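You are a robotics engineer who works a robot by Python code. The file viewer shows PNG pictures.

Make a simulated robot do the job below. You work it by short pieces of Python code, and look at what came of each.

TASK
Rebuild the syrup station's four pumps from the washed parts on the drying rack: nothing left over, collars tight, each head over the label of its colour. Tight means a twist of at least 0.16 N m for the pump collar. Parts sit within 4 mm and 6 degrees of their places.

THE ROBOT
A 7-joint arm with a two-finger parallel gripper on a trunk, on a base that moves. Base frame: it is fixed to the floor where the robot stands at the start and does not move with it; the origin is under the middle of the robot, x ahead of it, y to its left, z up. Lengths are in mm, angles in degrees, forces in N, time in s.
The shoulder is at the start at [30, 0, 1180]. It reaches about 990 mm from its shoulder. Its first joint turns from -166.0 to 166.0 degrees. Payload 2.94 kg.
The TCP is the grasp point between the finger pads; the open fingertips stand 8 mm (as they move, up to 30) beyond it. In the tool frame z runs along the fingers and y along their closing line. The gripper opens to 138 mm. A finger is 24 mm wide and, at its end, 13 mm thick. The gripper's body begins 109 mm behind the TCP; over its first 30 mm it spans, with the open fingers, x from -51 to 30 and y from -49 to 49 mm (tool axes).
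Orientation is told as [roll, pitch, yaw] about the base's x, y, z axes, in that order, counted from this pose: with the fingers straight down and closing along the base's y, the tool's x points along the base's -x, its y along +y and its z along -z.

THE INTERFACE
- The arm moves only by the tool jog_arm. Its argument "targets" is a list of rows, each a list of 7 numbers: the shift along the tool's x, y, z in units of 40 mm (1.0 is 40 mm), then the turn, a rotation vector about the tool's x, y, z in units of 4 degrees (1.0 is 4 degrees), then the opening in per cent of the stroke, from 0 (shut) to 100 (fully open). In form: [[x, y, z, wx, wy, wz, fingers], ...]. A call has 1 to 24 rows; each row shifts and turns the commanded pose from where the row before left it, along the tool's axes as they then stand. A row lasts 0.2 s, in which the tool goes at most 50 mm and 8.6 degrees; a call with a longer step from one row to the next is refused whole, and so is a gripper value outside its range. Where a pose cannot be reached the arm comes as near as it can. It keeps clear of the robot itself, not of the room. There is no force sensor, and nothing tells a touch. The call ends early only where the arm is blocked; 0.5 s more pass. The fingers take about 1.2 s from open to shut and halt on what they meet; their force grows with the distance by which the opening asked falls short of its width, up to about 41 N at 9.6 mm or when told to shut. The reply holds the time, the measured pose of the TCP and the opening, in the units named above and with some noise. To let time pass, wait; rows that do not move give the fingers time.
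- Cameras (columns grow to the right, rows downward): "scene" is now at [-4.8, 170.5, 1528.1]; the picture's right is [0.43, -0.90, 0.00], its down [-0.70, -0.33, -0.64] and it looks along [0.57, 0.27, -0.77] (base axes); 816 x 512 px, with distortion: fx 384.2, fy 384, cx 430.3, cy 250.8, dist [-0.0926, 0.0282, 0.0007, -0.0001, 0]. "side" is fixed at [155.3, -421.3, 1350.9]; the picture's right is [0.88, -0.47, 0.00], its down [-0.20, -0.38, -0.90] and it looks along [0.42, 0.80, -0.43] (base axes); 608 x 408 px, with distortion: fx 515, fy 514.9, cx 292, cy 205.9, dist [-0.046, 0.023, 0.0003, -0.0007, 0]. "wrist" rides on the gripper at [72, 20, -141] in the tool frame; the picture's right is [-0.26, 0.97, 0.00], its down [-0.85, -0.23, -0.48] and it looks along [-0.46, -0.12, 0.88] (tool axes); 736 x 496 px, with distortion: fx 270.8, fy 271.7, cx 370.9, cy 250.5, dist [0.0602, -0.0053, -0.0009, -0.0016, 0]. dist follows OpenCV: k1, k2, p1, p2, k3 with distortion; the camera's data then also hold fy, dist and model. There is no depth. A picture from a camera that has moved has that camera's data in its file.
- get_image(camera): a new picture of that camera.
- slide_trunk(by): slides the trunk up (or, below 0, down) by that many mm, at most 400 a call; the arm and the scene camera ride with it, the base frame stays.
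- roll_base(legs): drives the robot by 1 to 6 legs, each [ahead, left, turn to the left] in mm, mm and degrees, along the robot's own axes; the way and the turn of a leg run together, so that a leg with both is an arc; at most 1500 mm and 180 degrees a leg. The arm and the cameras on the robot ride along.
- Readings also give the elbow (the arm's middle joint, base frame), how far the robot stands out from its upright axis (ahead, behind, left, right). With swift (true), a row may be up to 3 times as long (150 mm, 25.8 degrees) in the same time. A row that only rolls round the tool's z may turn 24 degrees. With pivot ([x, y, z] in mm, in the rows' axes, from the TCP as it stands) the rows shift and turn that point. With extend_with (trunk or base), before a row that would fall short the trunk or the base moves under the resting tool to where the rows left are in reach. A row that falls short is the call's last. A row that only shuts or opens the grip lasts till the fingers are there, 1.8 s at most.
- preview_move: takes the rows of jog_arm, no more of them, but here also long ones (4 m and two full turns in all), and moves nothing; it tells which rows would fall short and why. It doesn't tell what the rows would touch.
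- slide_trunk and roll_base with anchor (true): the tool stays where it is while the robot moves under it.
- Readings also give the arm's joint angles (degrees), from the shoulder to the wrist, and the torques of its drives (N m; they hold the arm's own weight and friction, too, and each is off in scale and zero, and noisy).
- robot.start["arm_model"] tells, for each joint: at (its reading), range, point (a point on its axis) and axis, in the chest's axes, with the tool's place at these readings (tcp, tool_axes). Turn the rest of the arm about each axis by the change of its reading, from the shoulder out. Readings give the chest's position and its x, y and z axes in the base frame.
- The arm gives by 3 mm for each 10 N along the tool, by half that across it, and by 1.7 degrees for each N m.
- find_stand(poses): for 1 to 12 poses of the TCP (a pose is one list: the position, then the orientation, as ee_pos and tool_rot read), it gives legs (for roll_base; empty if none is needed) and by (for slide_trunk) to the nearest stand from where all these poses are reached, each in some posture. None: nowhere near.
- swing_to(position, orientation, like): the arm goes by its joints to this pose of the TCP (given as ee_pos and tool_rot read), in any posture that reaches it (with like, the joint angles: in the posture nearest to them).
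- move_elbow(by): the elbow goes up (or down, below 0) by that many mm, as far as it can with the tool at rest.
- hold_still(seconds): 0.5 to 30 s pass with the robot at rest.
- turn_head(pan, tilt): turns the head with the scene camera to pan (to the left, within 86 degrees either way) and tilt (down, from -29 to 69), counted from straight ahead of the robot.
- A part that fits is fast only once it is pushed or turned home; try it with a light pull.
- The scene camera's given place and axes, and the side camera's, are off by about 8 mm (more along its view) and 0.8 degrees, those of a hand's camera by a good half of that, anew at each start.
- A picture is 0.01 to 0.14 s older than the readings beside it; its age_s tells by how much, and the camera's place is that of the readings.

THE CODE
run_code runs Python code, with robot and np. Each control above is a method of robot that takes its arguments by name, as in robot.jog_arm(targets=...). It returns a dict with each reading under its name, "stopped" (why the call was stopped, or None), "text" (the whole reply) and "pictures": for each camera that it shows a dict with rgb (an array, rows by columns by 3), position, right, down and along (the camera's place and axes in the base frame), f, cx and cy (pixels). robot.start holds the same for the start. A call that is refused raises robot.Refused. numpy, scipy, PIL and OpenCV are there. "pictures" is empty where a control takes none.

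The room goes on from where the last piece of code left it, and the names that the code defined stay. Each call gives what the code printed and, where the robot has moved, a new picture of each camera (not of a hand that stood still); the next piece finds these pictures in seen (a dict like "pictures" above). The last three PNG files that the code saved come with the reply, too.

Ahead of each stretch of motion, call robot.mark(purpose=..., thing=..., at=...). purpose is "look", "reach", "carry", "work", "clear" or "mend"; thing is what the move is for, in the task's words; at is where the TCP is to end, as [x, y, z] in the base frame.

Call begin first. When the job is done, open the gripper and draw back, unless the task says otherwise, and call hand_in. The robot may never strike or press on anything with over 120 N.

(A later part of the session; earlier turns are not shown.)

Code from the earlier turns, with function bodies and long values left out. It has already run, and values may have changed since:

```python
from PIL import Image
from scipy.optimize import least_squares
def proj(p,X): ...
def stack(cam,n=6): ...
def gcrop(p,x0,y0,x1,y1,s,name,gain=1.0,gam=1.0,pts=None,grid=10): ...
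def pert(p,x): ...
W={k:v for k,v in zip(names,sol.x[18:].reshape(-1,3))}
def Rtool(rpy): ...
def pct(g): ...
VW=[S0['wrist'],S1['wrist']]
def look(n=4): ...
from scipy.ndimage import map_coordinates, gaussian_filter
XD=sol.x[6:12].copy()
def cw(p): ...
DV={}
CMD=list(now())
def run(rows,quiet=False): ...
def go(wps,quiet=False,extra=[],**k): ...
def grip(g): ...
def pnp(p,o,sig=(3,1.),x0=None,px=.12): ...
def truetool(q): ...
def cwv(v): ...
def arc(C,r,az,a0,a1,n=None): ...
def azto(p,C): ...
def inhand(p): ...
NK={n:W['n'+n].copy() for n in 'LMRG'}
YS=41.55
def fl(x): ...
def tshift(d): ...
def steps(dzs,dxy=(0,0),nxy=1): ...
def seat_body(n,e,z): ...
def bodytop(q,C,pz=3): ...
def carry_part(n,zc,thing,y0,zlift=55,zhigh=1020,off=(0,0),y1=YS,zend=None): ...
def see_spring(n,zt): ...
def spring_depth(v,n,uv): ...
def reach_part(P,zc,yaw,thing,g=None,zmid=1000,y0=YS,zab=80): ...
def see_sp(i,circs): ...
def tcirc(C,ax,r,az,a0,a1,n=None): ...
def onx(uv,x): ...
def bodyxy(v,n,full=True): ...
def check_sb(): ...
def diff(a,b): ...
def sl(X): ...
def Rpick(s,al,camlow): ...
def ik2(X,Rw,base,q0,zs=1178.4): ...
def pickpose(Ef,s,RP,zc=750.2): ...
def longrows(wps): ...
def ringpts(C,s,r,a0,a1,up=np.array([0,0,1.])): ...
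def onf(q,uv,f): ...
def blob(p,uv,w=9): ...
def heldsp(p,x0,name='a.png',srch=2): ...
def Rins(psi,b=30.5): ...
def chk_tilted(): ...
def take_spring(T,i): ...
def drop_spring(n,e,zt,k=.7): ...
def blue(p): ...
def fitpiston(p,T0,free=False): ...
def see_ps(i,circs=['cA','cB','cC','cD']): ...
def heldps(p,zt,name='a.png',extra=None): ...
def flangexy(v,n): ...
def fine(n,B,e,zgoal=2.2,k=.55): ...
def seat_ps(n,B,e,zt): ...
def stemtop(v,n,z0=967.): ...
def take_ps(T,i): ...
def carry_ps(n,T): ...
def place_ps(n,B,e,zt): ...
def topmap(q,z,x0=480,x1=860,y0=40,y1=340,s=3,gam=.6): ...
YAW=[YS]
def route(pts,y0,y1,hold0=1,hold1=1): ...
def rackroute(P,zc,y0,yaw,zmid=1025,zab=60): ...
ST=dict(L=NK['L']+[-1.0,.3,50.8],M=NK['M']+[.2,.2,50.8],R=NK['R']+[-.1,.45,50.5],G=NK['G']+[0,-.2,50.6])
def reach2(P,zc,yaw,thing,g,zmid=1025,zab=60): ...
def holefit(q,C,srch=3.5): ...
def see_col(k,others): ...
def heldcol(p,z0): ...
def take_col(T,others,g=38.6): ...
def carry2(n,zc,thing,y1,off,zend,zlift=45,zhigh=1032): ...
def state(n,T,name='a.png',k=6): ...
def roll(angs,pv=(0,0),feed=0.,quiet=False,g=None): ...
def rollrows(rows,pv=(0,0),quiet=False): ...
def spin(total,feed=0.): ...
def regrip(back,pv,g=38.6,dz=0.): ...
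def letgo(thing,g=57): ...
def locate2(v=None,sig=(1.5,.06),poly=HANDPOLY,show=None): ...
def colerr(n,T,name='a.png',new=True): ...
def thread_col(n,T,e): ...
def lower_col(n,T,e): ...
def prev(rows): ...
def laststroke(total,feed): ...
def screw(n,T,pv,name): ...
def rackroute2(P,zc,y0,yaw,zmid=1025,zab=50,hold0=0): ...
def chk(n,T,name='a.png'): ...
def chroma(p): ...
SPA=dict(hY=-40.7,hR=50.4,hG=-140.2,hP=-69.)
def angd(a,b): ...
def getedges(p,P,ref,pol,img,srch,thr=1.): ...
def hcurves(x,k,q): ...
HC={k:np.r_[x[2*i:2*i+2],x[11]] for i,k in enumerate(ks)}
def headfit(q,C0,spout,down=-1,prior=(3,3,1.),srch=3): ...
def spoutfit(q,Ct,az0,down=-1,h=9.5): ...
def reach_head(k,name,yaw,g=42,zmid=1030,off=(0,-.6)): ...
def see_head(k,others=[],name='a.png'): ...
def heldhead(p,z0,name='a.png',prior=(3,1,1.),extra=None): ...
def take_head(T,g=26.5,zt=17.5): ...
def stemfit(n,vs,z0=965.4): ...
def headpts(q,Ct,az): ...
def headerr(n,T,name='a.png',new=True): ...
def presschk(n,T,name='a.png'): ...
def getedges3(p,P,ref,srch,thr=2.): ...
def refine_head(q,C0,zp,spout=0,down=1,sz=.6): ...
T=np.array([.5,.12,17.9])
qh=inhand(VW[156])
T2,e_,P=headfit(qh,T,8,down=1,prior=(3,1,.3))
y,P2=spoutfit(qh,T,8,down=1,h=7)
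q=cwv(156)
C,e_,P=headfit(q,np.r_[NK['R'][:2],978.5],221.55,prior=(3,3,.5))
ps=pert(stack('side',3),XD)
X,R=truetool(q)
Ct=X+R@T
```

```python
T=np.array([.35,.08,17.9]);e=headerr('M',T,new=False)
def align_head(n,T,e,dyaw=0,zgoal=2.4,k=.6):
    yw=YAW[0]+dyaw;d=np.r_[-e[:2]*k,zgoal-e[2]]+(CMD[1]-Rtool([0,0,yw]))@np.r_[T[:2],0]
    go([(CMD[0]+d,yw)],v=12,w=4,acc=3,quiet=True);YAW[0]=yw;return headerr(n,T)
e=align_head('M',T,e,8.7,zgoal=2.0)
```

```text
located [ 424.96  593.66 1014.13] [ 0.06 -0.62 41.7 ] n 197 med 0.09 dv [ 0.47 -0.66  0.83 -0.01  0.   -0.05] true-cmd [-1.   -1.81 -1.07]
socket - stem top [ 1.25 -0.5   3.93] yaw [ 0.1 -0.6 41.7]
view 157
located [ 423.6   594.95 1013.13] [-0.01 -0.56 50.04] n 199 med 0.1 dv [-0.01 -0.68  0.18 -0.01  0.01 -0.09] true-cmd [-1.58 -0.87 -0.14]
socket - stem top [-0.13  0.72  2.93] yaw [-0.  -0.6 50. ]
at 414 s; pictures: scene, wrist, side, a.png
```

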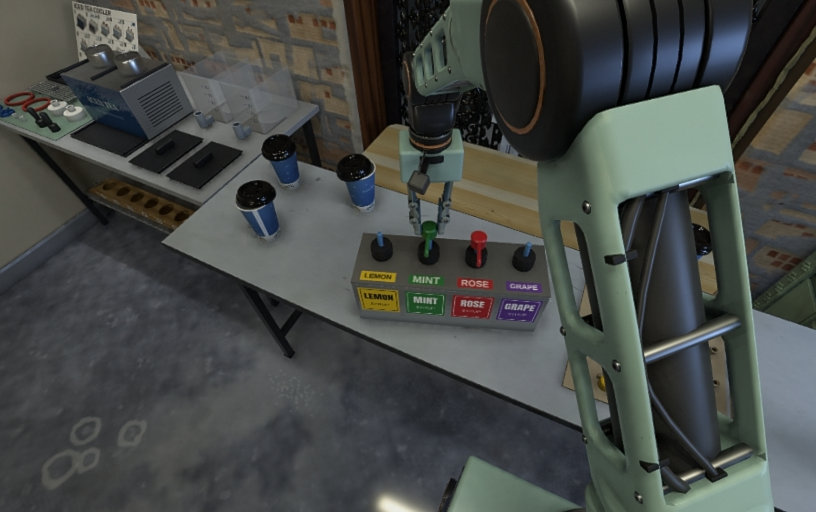

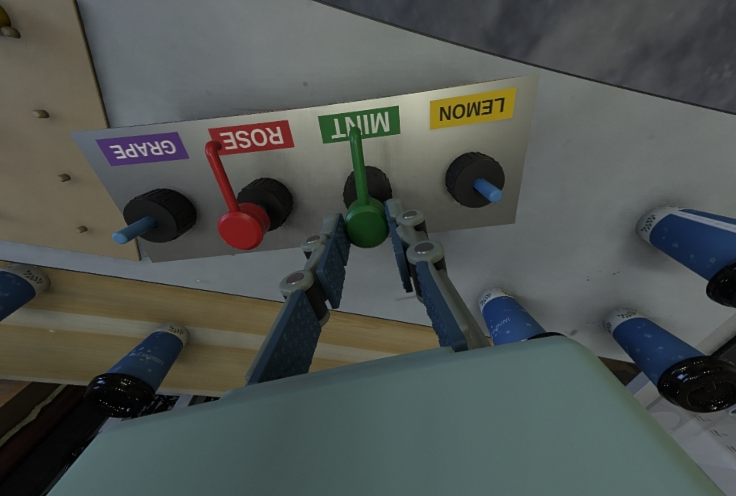

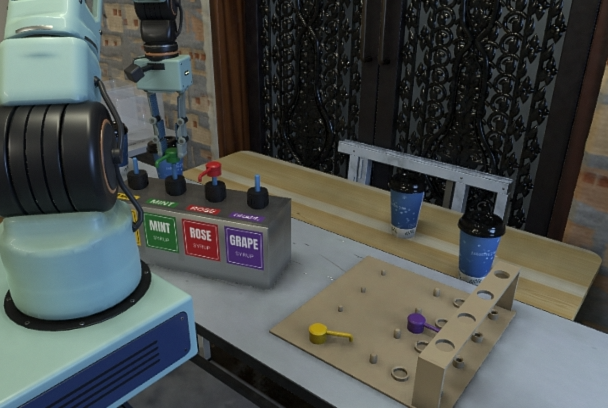

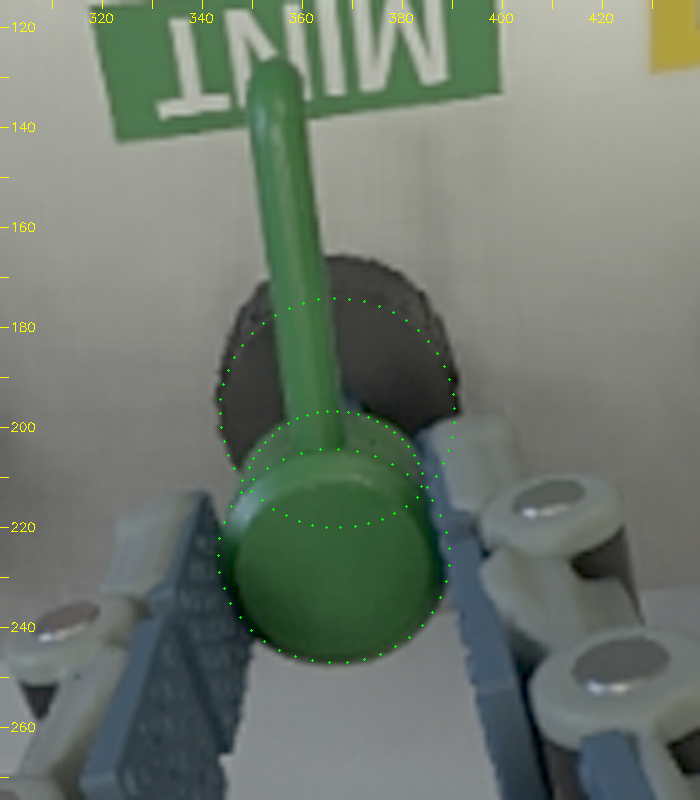

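```python
def press_head(n,T,e,name):
    robot.mark(purpose='work',thing=f'press the {name} head home',at=[float(ST[n][0]),float(ST[n][1]),996.])
    a=np.array([.8,1.2,2,3,3,2.5]);run(steps(a/a.sum()*(e[2]+9.5),-e[:2]*.35));z,gv=presschk(n,T,'a.png')
    if gv>5.5: print('butting');return False
    a=np.array([2,3.5,3.5,2.5,1.5]);run(steps(a/a.sum()*(z-gv-951.8+8.8)));z,gv=presschk(n,T,'b.png')
    return z<953 and gv>6
ok=press_head('M',T,e,'green');print(ok)
```

```text
t 415.9 tcp [ 425.05  595.73 1003.62] [ 0.19 -0.61 50.  ] -cmd [-0.18  0.17  2.78] [ 0.59 -0.24  0.05] gap 31.2 
   q [-48.9, 37.5, -9.1, 87.6, 6.7, 54.9, 9.0] tau [0.23, -14.81, -0.92, -5.09, -0.26, 0.22, -0.17]
view 158
located [ 424.21  593.92 1003.17] [ 0.16 -0.59 50.04] n 194 med 0.09 dv [-0.96 -1.7  -0.45 -0.01  0.02  0.05] true-cmd [-1.02 -1.65  2.33]
head bottom z 959.07 xy [ 1.22 -0.67] give 2.33
t 416.9 tcp [425.25 595.31 995.28] [ 0.13 -0.95 49.95] -cmd [ 0.02 -0.26  8.18] [ 0.81 -0.51  0.  ] gap 31.2 
   q [-48.8, 38.2, -8.9, 87.8, 6.7, 53.7, 9.1] tau [-0.19, -9.8, -0.2, -2.4, -0.06, -0.16, -0.17]
view 159
located [424.01 594.58 994.81] [ 0.11 -0.94 50.02] n 196 med 0.1 dv [ 0.08 -1.46 -0.28 -0.01 -0.01  0.07] true-cmd [-1.21 -0.99  7.7 ]
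head bottom z 950.71 xy [1.23 0.17] give 7.7
True
at 417 s; pictures: scene, wrist, side, a.png, b.png
```

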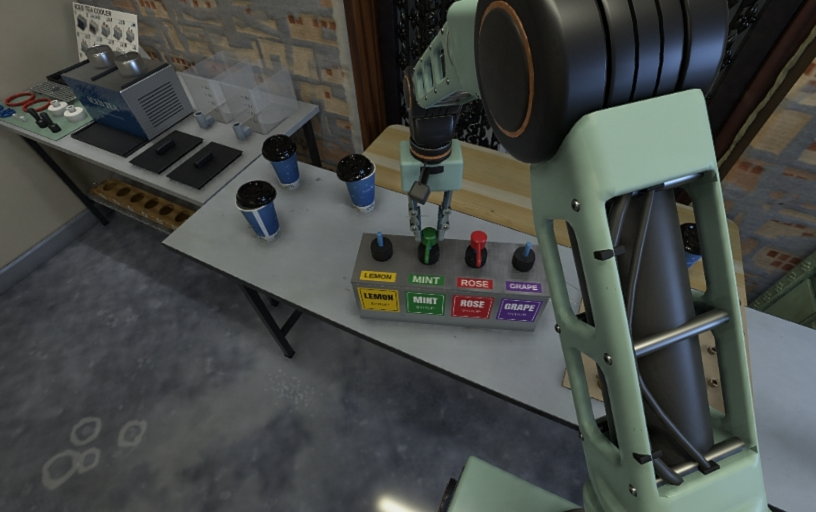

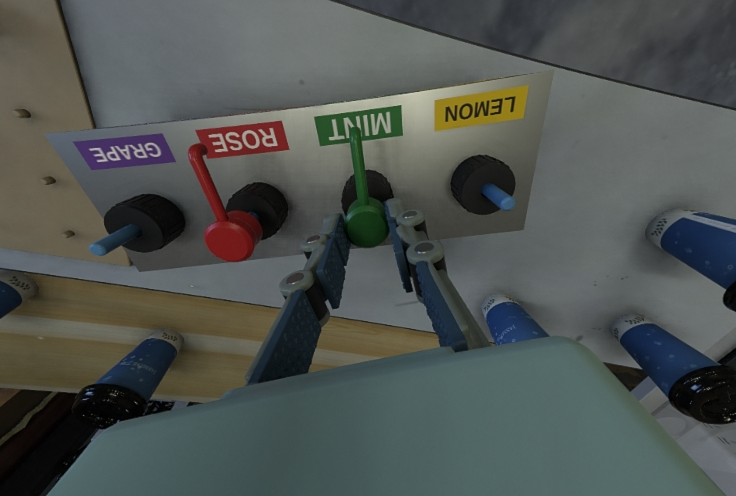

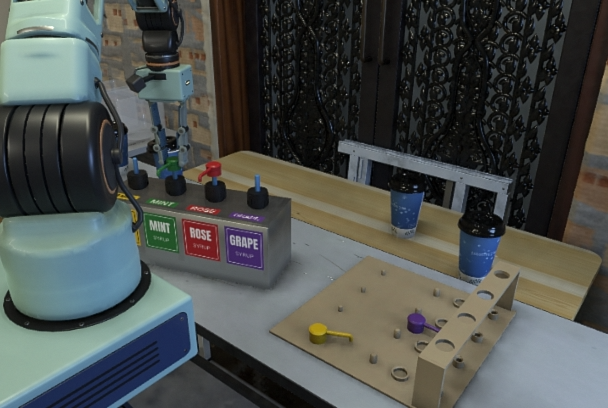

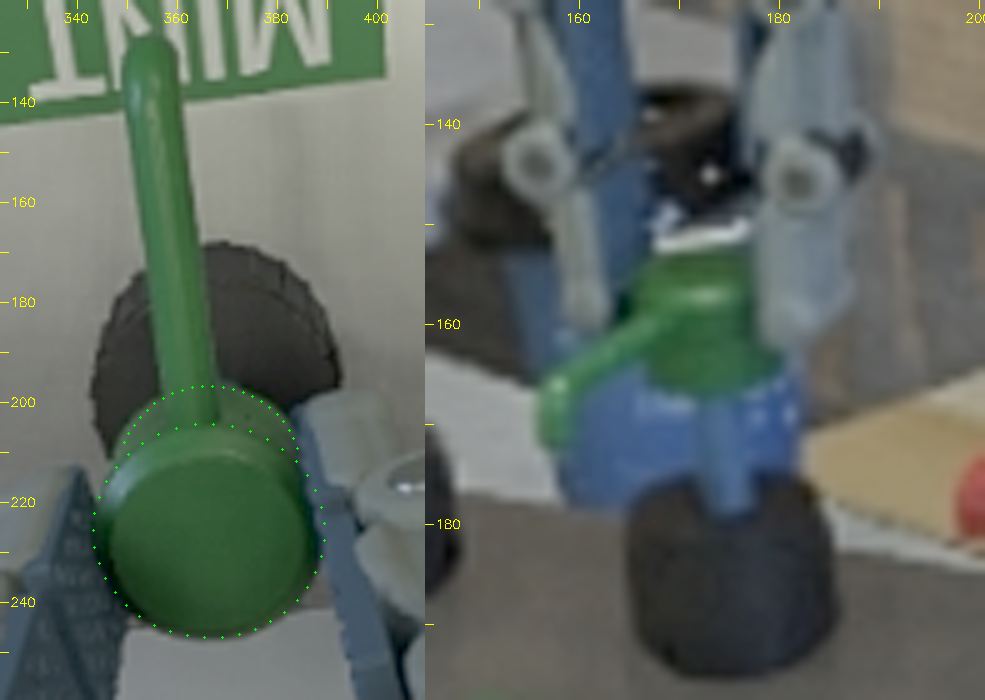

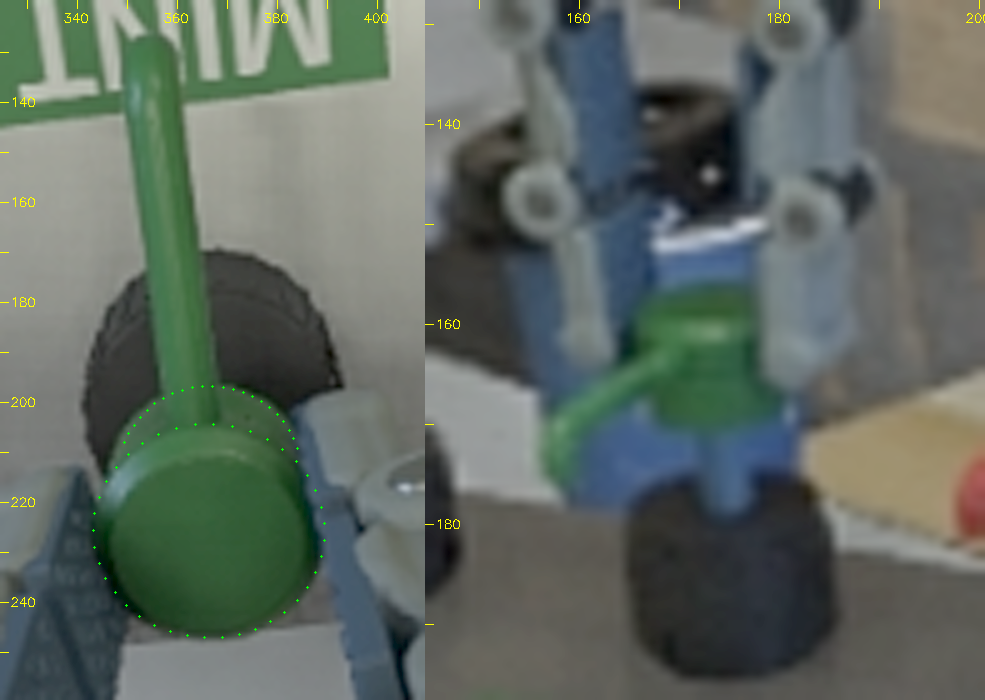

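```python
def pull_head(n,T,name):
    X,R=truetool(cwv(len(VW)-1));gv=(X-CMD[0])[2];z0=X[2]-T[2]-26.2
    robot.mark(purpose='work',thing=f'try the {name} head with a light pull',at=[float(ST[n][0]),float(ST[n][1]),1012.])
    a=np.array([3,5.5,6,5.5,3.5,2,1]);run(steps(-a/a.sum()*(gv+16.4+2.8)));z,gv=presschk(n,T,'a.png')
    if gv>-1.5 and z-z0<18: run(steps([-1,-1]));z,gv=presschk(n,T,'a.png')
    if gv>-1.5 or z-z0>18: print('no hold');return False
    robot.mark(purpose='work',thing=f'set the {name} head back down',at=[float(ST[n][0]),float(ST[n][1]),996.])
    X,R=truetool(cwv(len(VW)-1));d=(NK[n]-(X+R@T))[:2]*.4
    a=np.array([3,5,5,4,2.7,1.5]);run(steps(a/a.sum()*(z-gv-z0+2.2),d,2));z,gv=presschk(n,T,'b.png')
    if z>z0+1.8: print('not down');return False
    robot.mark(purpose='clear',thing=f'{name} head',at=[float(ST[n][0]),float(ST[n][1]),1035.])
    run(steps([-1.2])+grip(pct(44)),quiet=True)
    p=look();X,R,q=locate2();C,e_,P=headfit(q,np.r_[NK[n][:2],978.3],221.55,prior=(3,3,2));y,P2=spoutfit(q,C,221.55,h=7.5);print((C-NK[n]).round(2),C[2].round(1),y.round(1))
    gcrop(p,300,115,440,275,5,'c.png',gam=.6,pts=np.vstack([P,P2]));return True
ok=pull_head('M',T,'green');print(ok)
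```

```text
t 418.4 tcp [ 425.73  594.6  1010.87] [-0.09 -0.42 50.07] -cmd [ 0.51 -0.96 -3.13] [ 0.27 -0.34  0.12] gap 31.2 
   q [-48.9, 36.8, -9.0, 87.1, 6.3, 56.2, 9.3] tau [-0.98, -21.02, -1.01, -7.91, -0.18, 0.18, -0.06]
view 160
located [ 423.91  594.82 1011.03] [-0.03 -0.42 50.03] n 198 med 0.09 dv [ 1.12 -1.08 -0.8  -0.02 -0.03 -0.06] true-cmd [-1.32 -0.75 -2.98]
head bottom z 966.93 xy [0.95 0.04] give -2.98
t 419.7 tcp [424.94 594.29 995.12] [-0.01 -0.72 50.07] -cmd [ 0.04 -1.32  2.52] [ 0.55 -0.46  0.12] gap 31.2 
   q [-50.0, 38.3, -10.6, 87.9, 7.9, 53.9, 8.2] tau [-0.56, -15.08, -0.53, -4.85, -0.06, 0.0, -0.09]
view 161
located [423.85 594.6  995.09] [ 0.02 -0.72 50.03] n 197 med 0.1 dv [ 0.86 -0.62 -0.31 -0.01 -0.   -0.05] true-cmd [-1.05 -1.01  2.48]
head bottom z 950.99 xy [1.01 0.01] give 2.48
view 162
located [423.18 593.96 993.57] [ 0.03 -0.19 50.03] n 196 med 0.1 dv [ 0.65 -0.53 -0.1  -0.01 -0.06  0.04] true-cmd [-1.72 -1.65 -0.24]
[-0.73 -1.02 65.76] 980.5 [221.2   3.2   5.5]
True
at 421 s; pictures: scene, wrist, side, a.png, b.png, c.png
```

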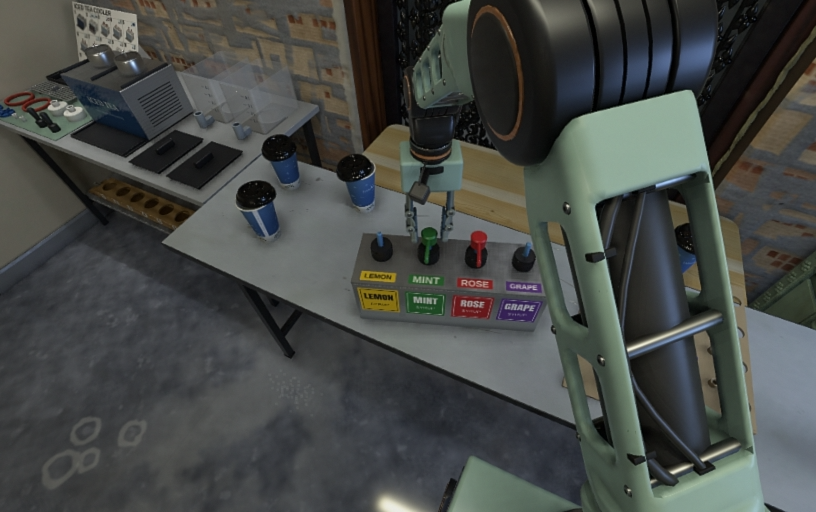

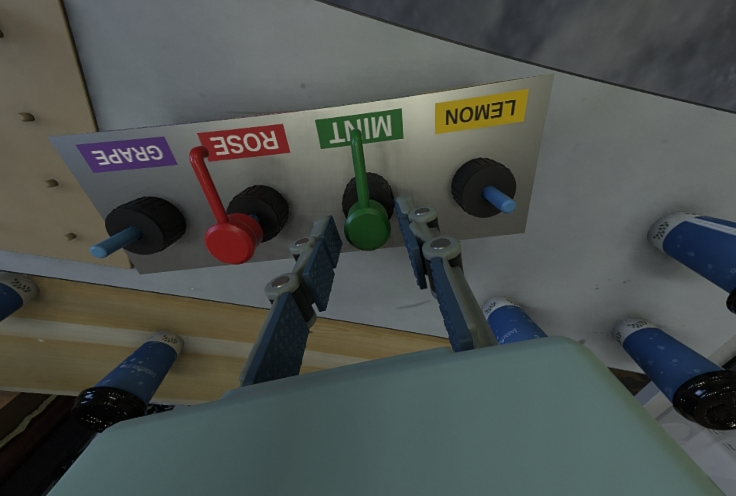

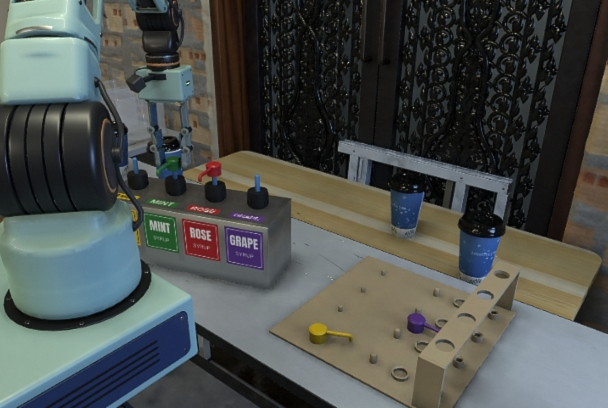

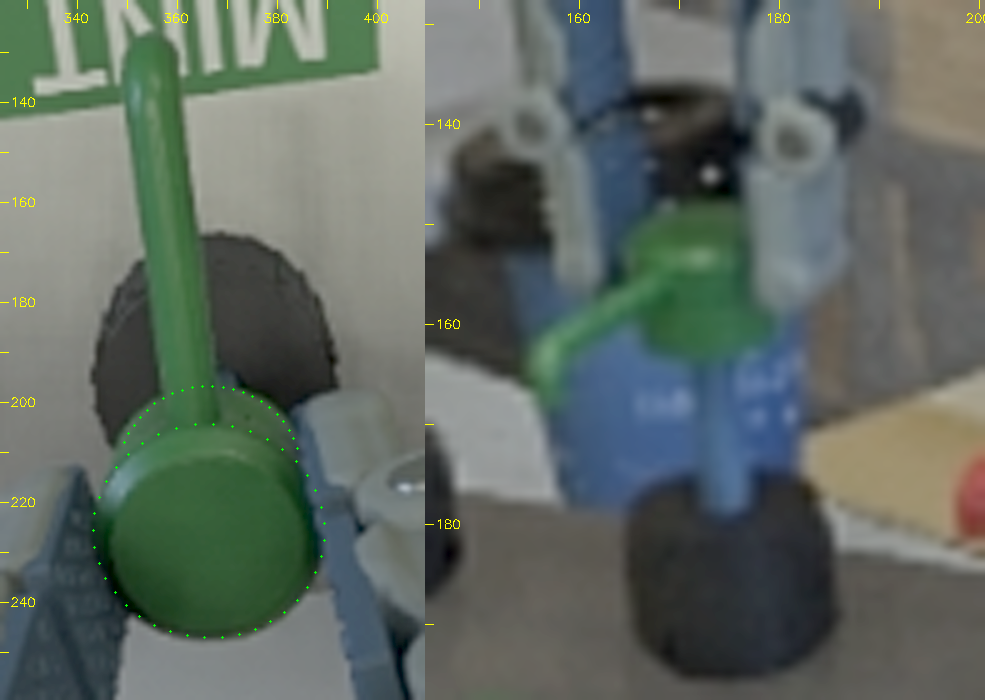

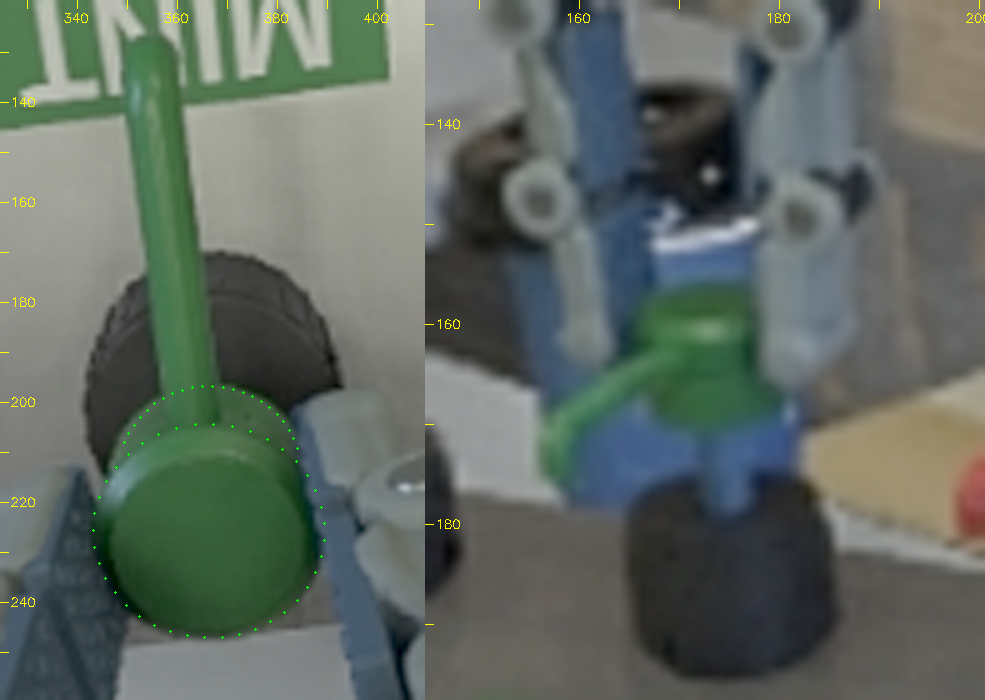

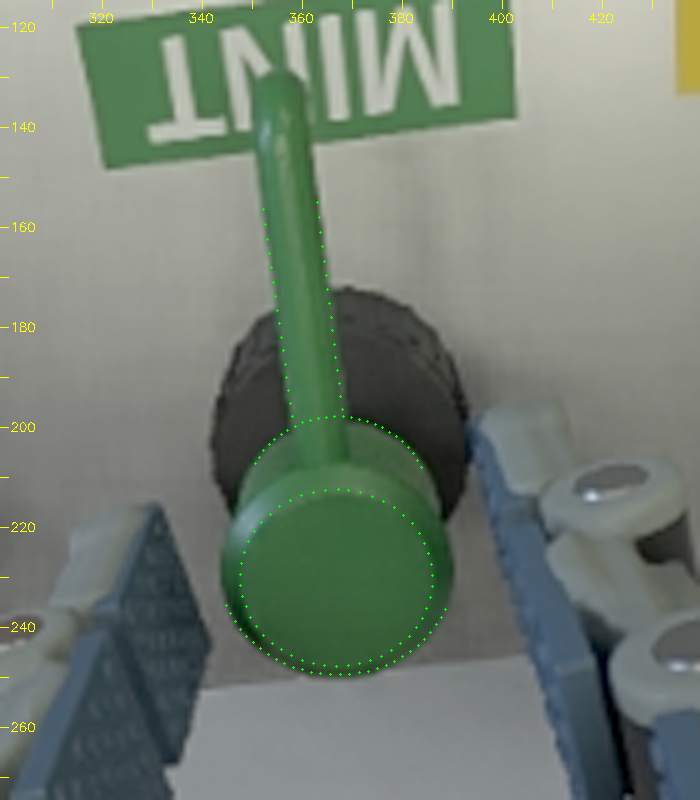

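```python
def see_head(k,others=[],name='a.png',s0=0):
    p=look();q=cw(p);X,R=truetool(q)
    if others:
        o={}
        for j in others+[k]:
            uv=proj(q,HC[j])[0]
            if 30<uv[0]<706 and 30<uv[1]<310:
                C,e,_=headfit(q,HC[j],SPA[j],prior=(3,3,.01));print(j,(C-HC[j]).round(2),round(e,2));W['t'+j]=HC[j]
                if e<.4: o['t'+j]=proj(q,C)[0]
        if o: q,s=pnp(p,o,sig=(1.,.05),px=.2);DV[len(VW)-1]=s.x;X,R=truetool(q)
    qh=inhand(p);T0=R.T@(HC[k]-X);T,e,P=headfit(qh,T0,s0,down=1);y,P2=spoutfit(qh,T,s0,down=1,h=7)
    print('tcp',X.round(2),'by place',T0.round(2),'head in tool',T.round(2),round(e,2),'spout',y.round(2))
    gcrop(p,290,100,450,280,5,name,gam=.6,pts=np.vstack([P,P2]));return T,y[0]
r=reach_head('hY','yellow head',SPA['hY']+180-9,g=44,zmid=1035,off=(-.6,-.2))
T,sa=see_head('hY',['hP'],s0=-9)
```

```text
t 424.6 tcp [538.79 185.33 795.39] [ -0.34   0.1  129.36] -cmd [ 2.16 -1.33 -1.11] [ 0.13 -0.33  0.05] gap 43.6 
   q [8.2, 45.4, 0.9, 125.6, -4.0, 8.6, -111.7] tau [-0.97, -14.38, 0.38, -0.9, 0.04, 0.14, -0.08]
view 163
hY [ 0.05 -1.39 -0.  ] 0.21
tcp [538.83 186.49 795.87] by place [-1.33  1.11 17.25] head in tool [-1.32  1.14 17.19] 0.19 spout [-8.87  3.25  5.92]
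at 425 s; pictures: scene, wrist, side, a.png
```

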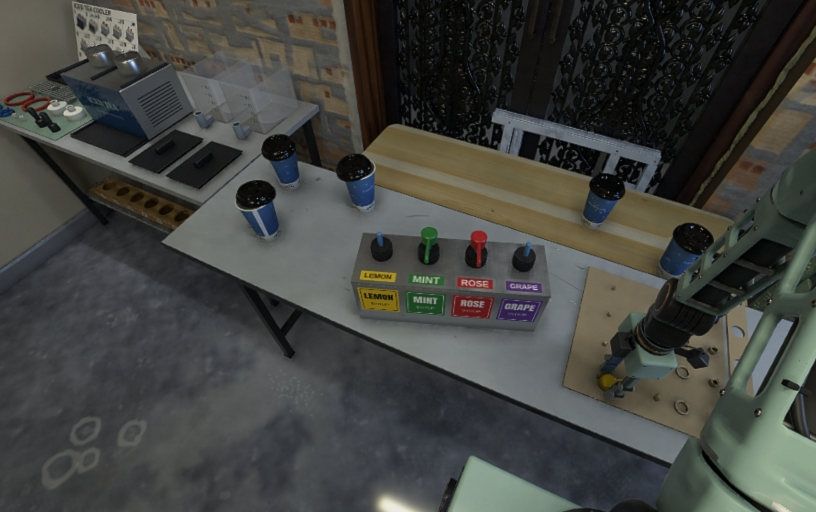

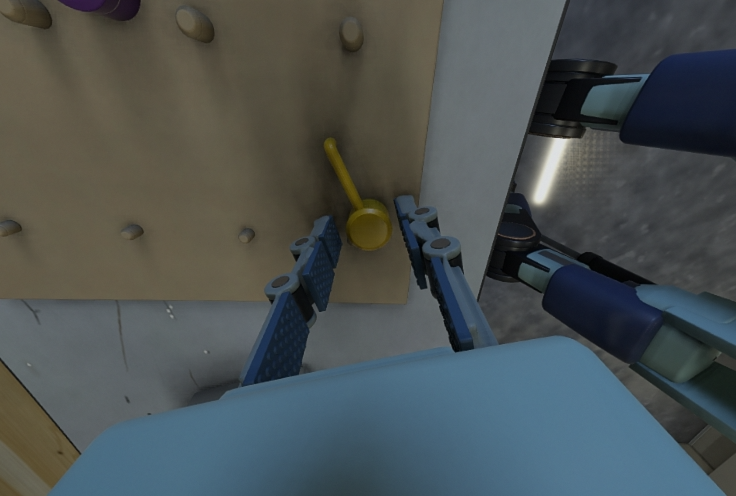

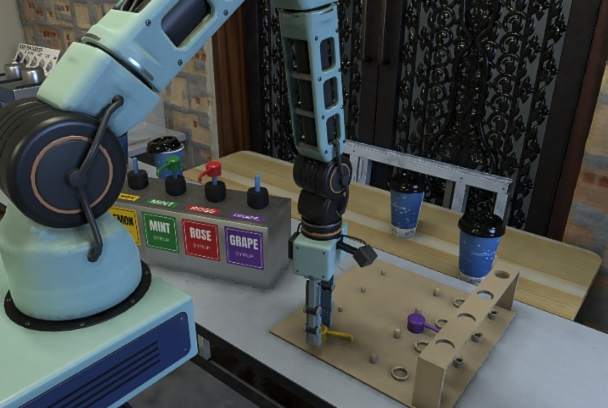

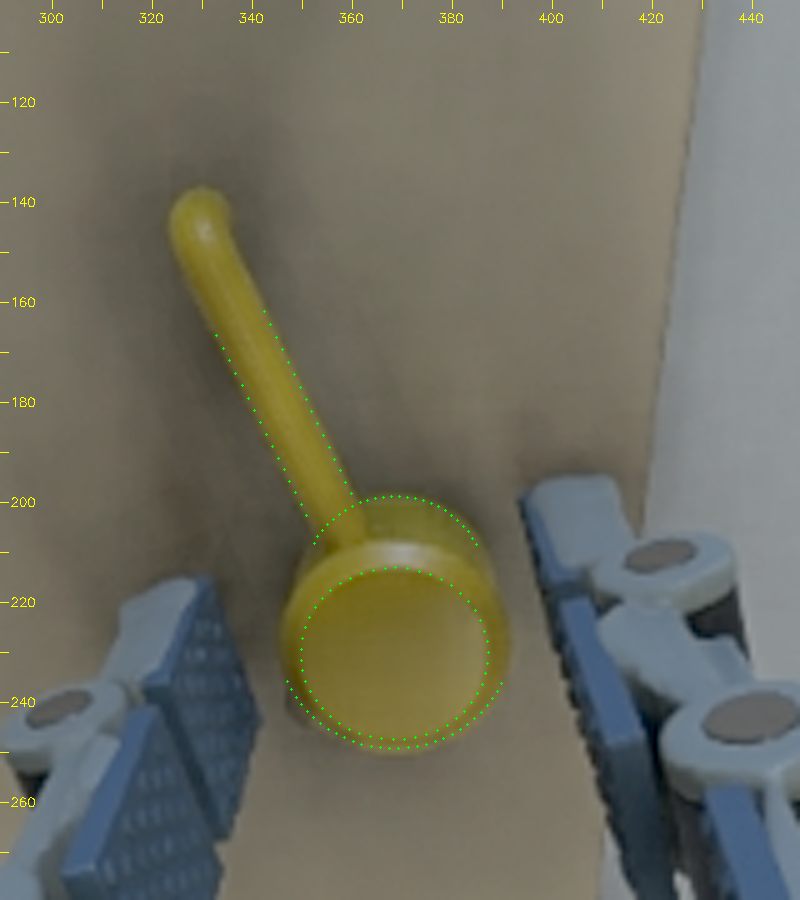

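```python
def heldhead(p,z0,name='a.png',prior=(3,1,1.),s0=0):
    qh=inhand(p);T,e,P=headfit(qh,np.array([0,.15,z0]),s0,down=1,prior=prior);y,P2=spoutfit(qh,T,s0,down=1,h=7)
    T3,rs=refine_head(qh,T,T[2],spout=s0,sz=.1)
    print('held head',T.round(2),round(e,2),'refined',T3.round(2),rs,'spout',y.round(2))
    gcrop(p,300,115,440,275,6,name,gam=.6,pts=np.vstack([P,P2]));return (T+T3)/2,y[0]
def take_head(T,g=23.5,zt=17.5,s0=0):
    d=np.array([T[0]*.6,(T[1]-.15)*.7,(T[2]-zt)*.9])
    r=go([(tshift(d),YAW[0])],g=pct(37),extra=grip(pct(g)))
    T,sa=heldhead(look(),T[2]-d[2],s0=s0);return T,sa,r['finger_gap']
T,sa,g=take_head(T,zt=17.8,s0=-9)
stemfit('L',[156,157,158,160,162]);ST['L']=stemfit('L',[120,123,125,143,148,156,157,160,162]);ST['L'][2]=966.0
```

```text
t 425.2 tcp [536.45 187.15 797.45] [ -0.42   0.08 129.66] -cmd [0.86 0.32 0.4 ] [ 0.21 -0.38  0.35] gap 31.1 
   q [8.0, 45.1, 0.9, 125.9, -4.1, 8.6, -111.7] tau [-0.39, -13.61, 0.61, -1.32, -0.01, 0.31, -0.17]
view 164
held head [ 0.7   0.01 17.53] 0.2 refined [ 0.66  0.7  17.53] [-0.07, -0.09] spout [-8.68  3.12  4.85]
L [156, 157, 158, 160, 162] [-0.79  0.84 50.52] 965.22 0.1
L [120, 123, 125, 143, 148, 156, 157, 160, 162] [-0.77  0.02 51.82] 966.52 0.1
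at 425 s; pictures: scene, wrist, side, a.png
```

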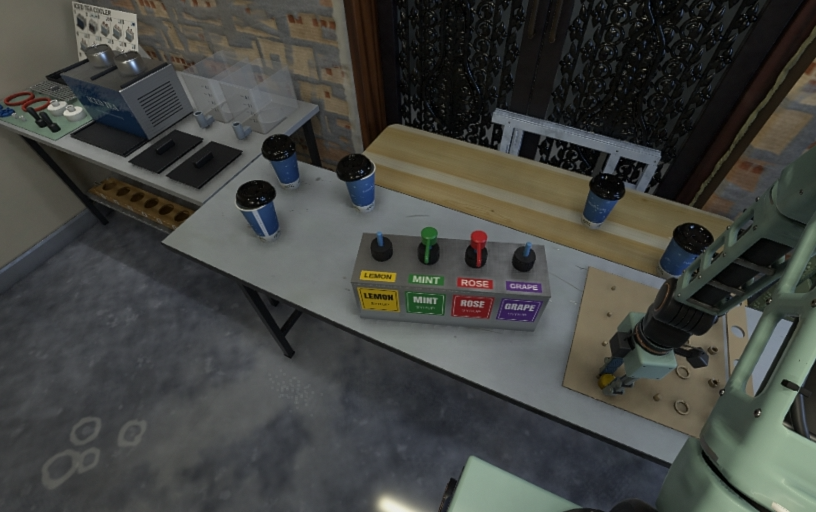

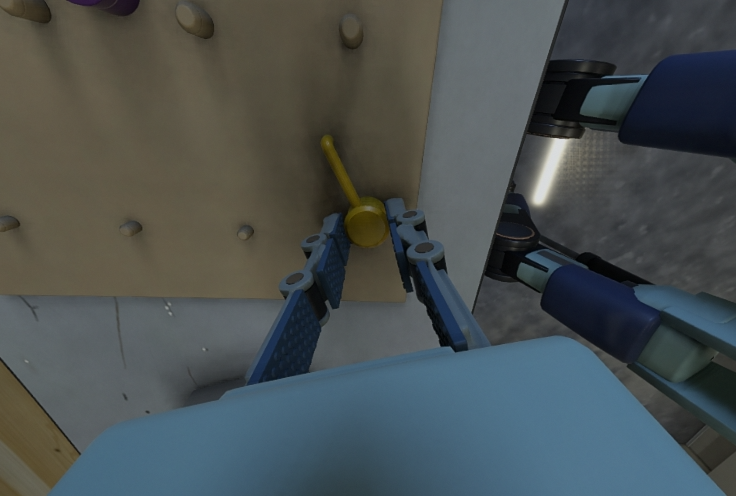

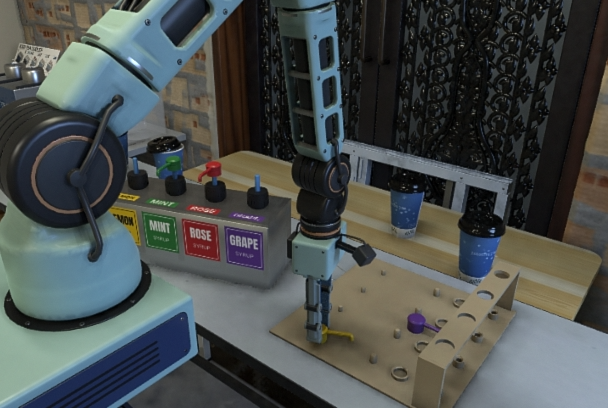

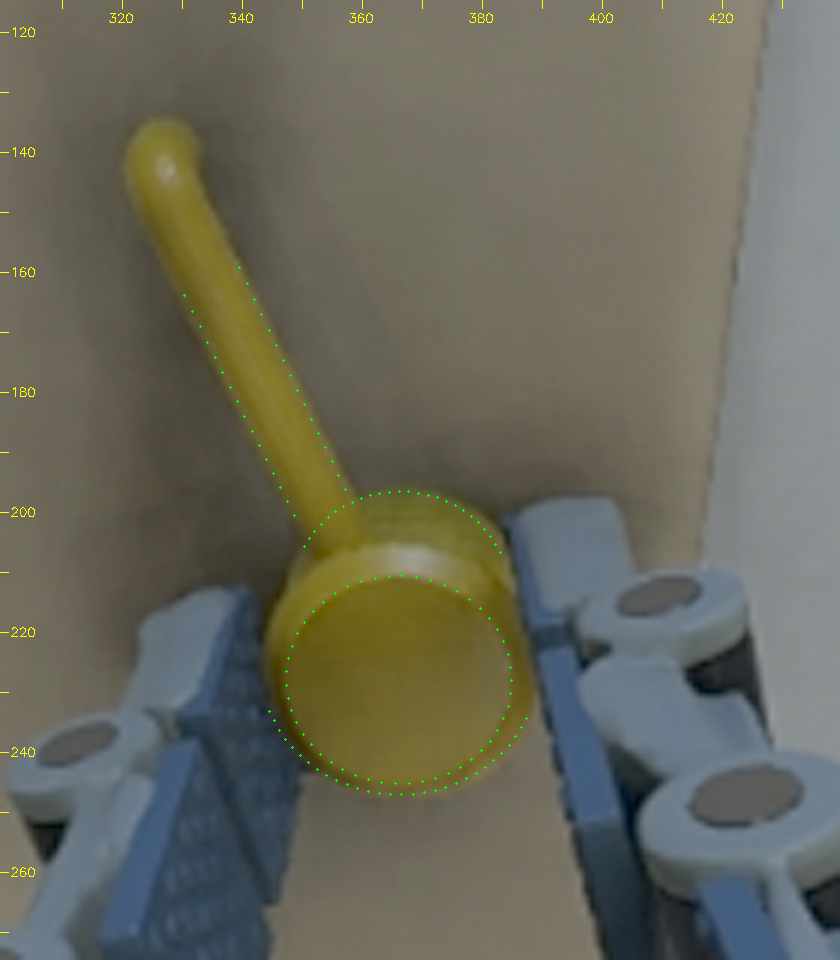

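```python
T=np.array([.55,.1,17.7]);ST['L']=NK['L']+[-.8,.3,51.2]
r=carry2('L',ST['L'][2]+5.5+26.2+T[2],'yellow head onto the lemon pump',YS+sa-.1,T+[.7,0,0],996,zhigh=1045)
e=headerr('L',T);heldhead(VW[-1],T[2],'b.png',prior=(3,1,.3),s0=-9)
```

```text
t 429.7 tcp [ 358.29  665.06 1012.75] [ 0.04 -0.36 32.97] -cmd [-2.47 -2.59 -2.55] [ 0.23 -0.28  0.2 ] gap 31.1 
   q [-55.9, 43.1, -7.2, 75.3, 5.4, 61.6, 36.2] tau [-1.02, -19.22, -0.65, -6.72, -0.03, 0.32, -0.17]
view 165
located [ 358.59  665.65 1013.62] [ 0.05 -0.37 33.02] n 190 med 0.01 dv [ 0.39  0.83 -0.54  0.   -0.03  0.04] true-cmd [-2.16 -2.   -1.68]
socket - stem top [-0.26 -1.13  3.82] yaw [ 0.1 -0.4 33. ]
held head [ 0.54  0.19 17.63] 0.25 refined [ 0.09  0.59 17.62] [-0.18, -0.75] spout [-10.37   3.43  10.32]
at 430 s; pictures: scene, wrist, side, a.png, b.png
```

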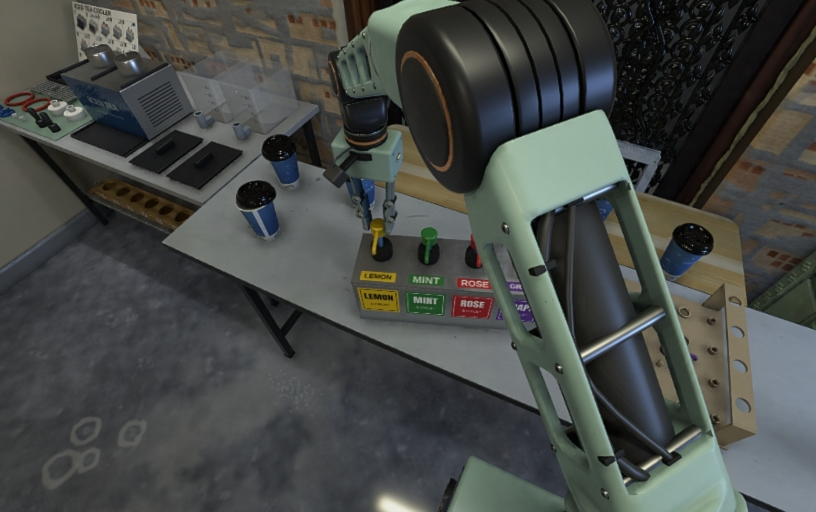

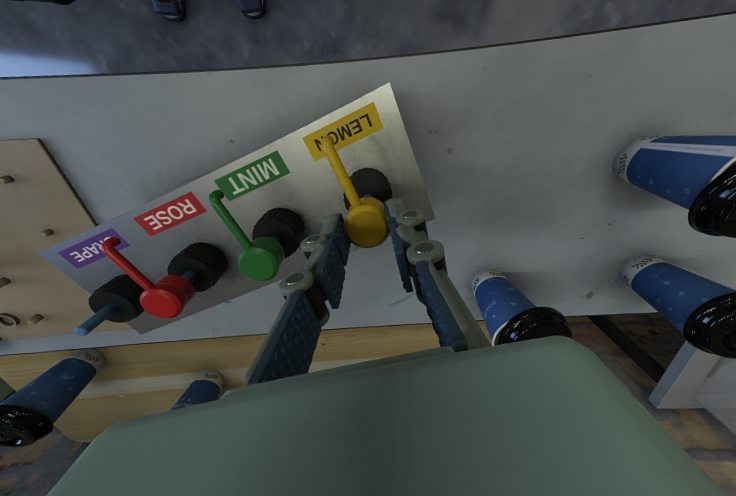

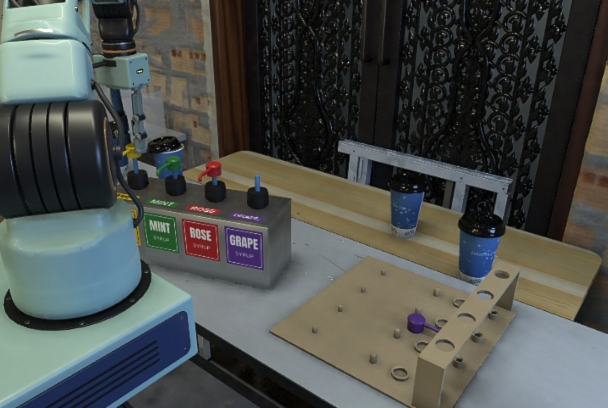

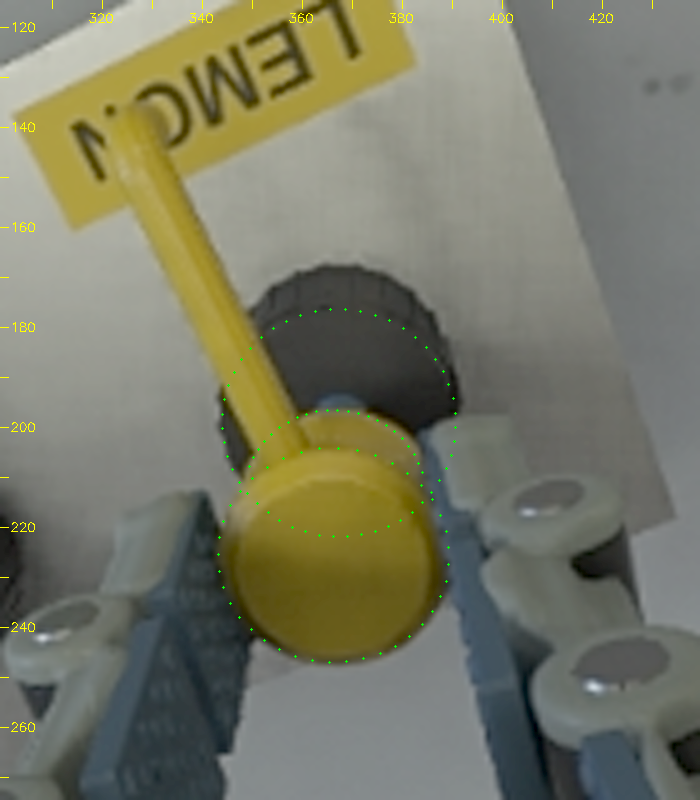

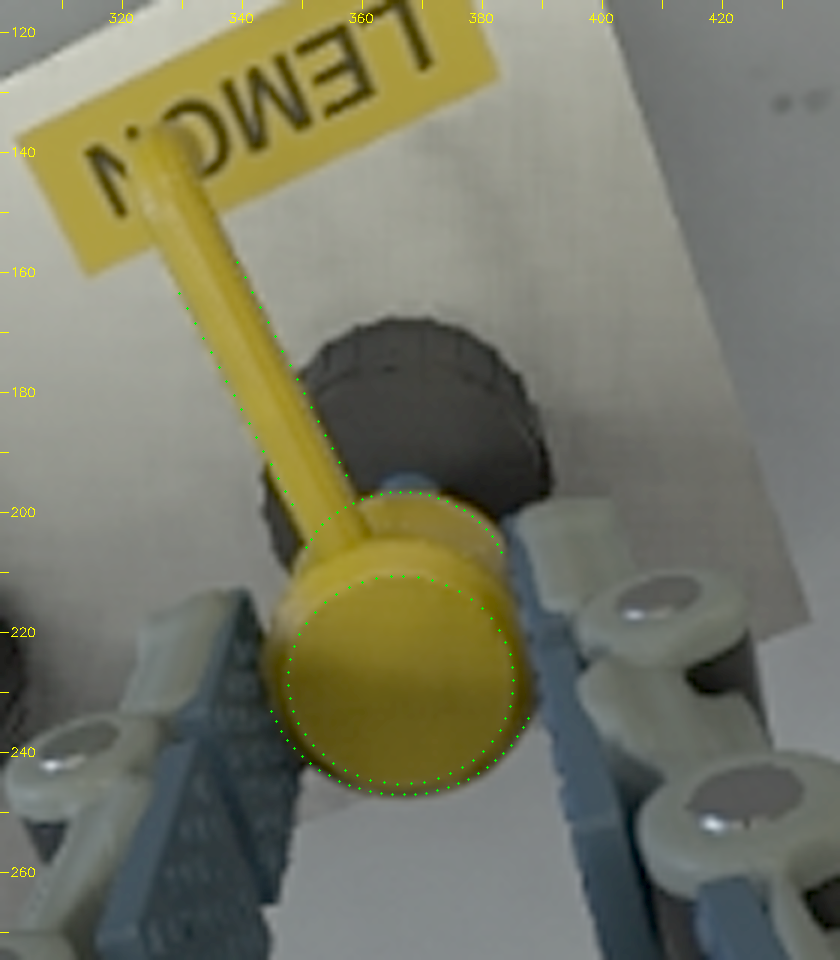

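```python
e=align_head('L',T,e,-.5,zgoal=1.4,k=.35)
if np.linalg.norm(e[:2])<1.1: ok=press_head('L',T,e,'yellow');print(ok)
```

```text
view 166
located [ 359.35  666.56 1011.38] [ 0.01 -0.37 32.54] n 194 med 0.09 dv [-0.11 -0.64 -0.13 -0.02 -0.04  0.02] true-cmd [-1.5  -1.48 -1.5 ]
socket - stem top [ 0.52 -0.25  1.57] yaw [ 0.  -0.4 32.5]
t 431.8 tcp [ 359.18  666.41 1002.04] [ 0.18 -0.31 32.52] -cmd [-1.48 -1.71  0.24] [ 0.32 -0.17  0.24] gap 31.1 
   q [-55.8, 44.1, -7.2, 75.5, 5.5, 60.4, 36.6] tau [-0.83, -16.9, -0.52, -5.5, -0.01, 0.2, -0.12]
view 167
located [ 359.38  666.82 1003.  ] [ 0.15 -0.32 32.52] n 195 med 0.09 dv [ 0.4   0.68 -0.69  0.02  0.02  0.02] true-cmd [-1.29 -1.3   1.2 ]
head bottom z 959.1 xy [-0.35  0.39] give 1.2
t 433.0 tcp [360.47 667.07 996.44] [ 0.32 -0.74 32.54] -cmd [-0.19 -1.05  9.54] [ 0.66 -0.45  0.27] gap 31.1 
   q [-55.7, 44.8, -7.1, 75.7, 5.6, 59.3, 36.5] tau [-0.23, -9.27, 0.08, -1.76, -0.03, -0.15, -0.18]
view 168
located [359.15 666.76 995.32] [ 0.33 -0.73 32.52] n 193 med 0.01 dv [ 0.09 -1.69  0.33 -0.01  0.   -0.02] true-cmd [-1.52 -1.37  8.42]
head bottom z 951.42 xy [-0.38  0.61] give 8.42
True
at 433 s; pictures: scene, wrist, side, a.png, b.png
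```

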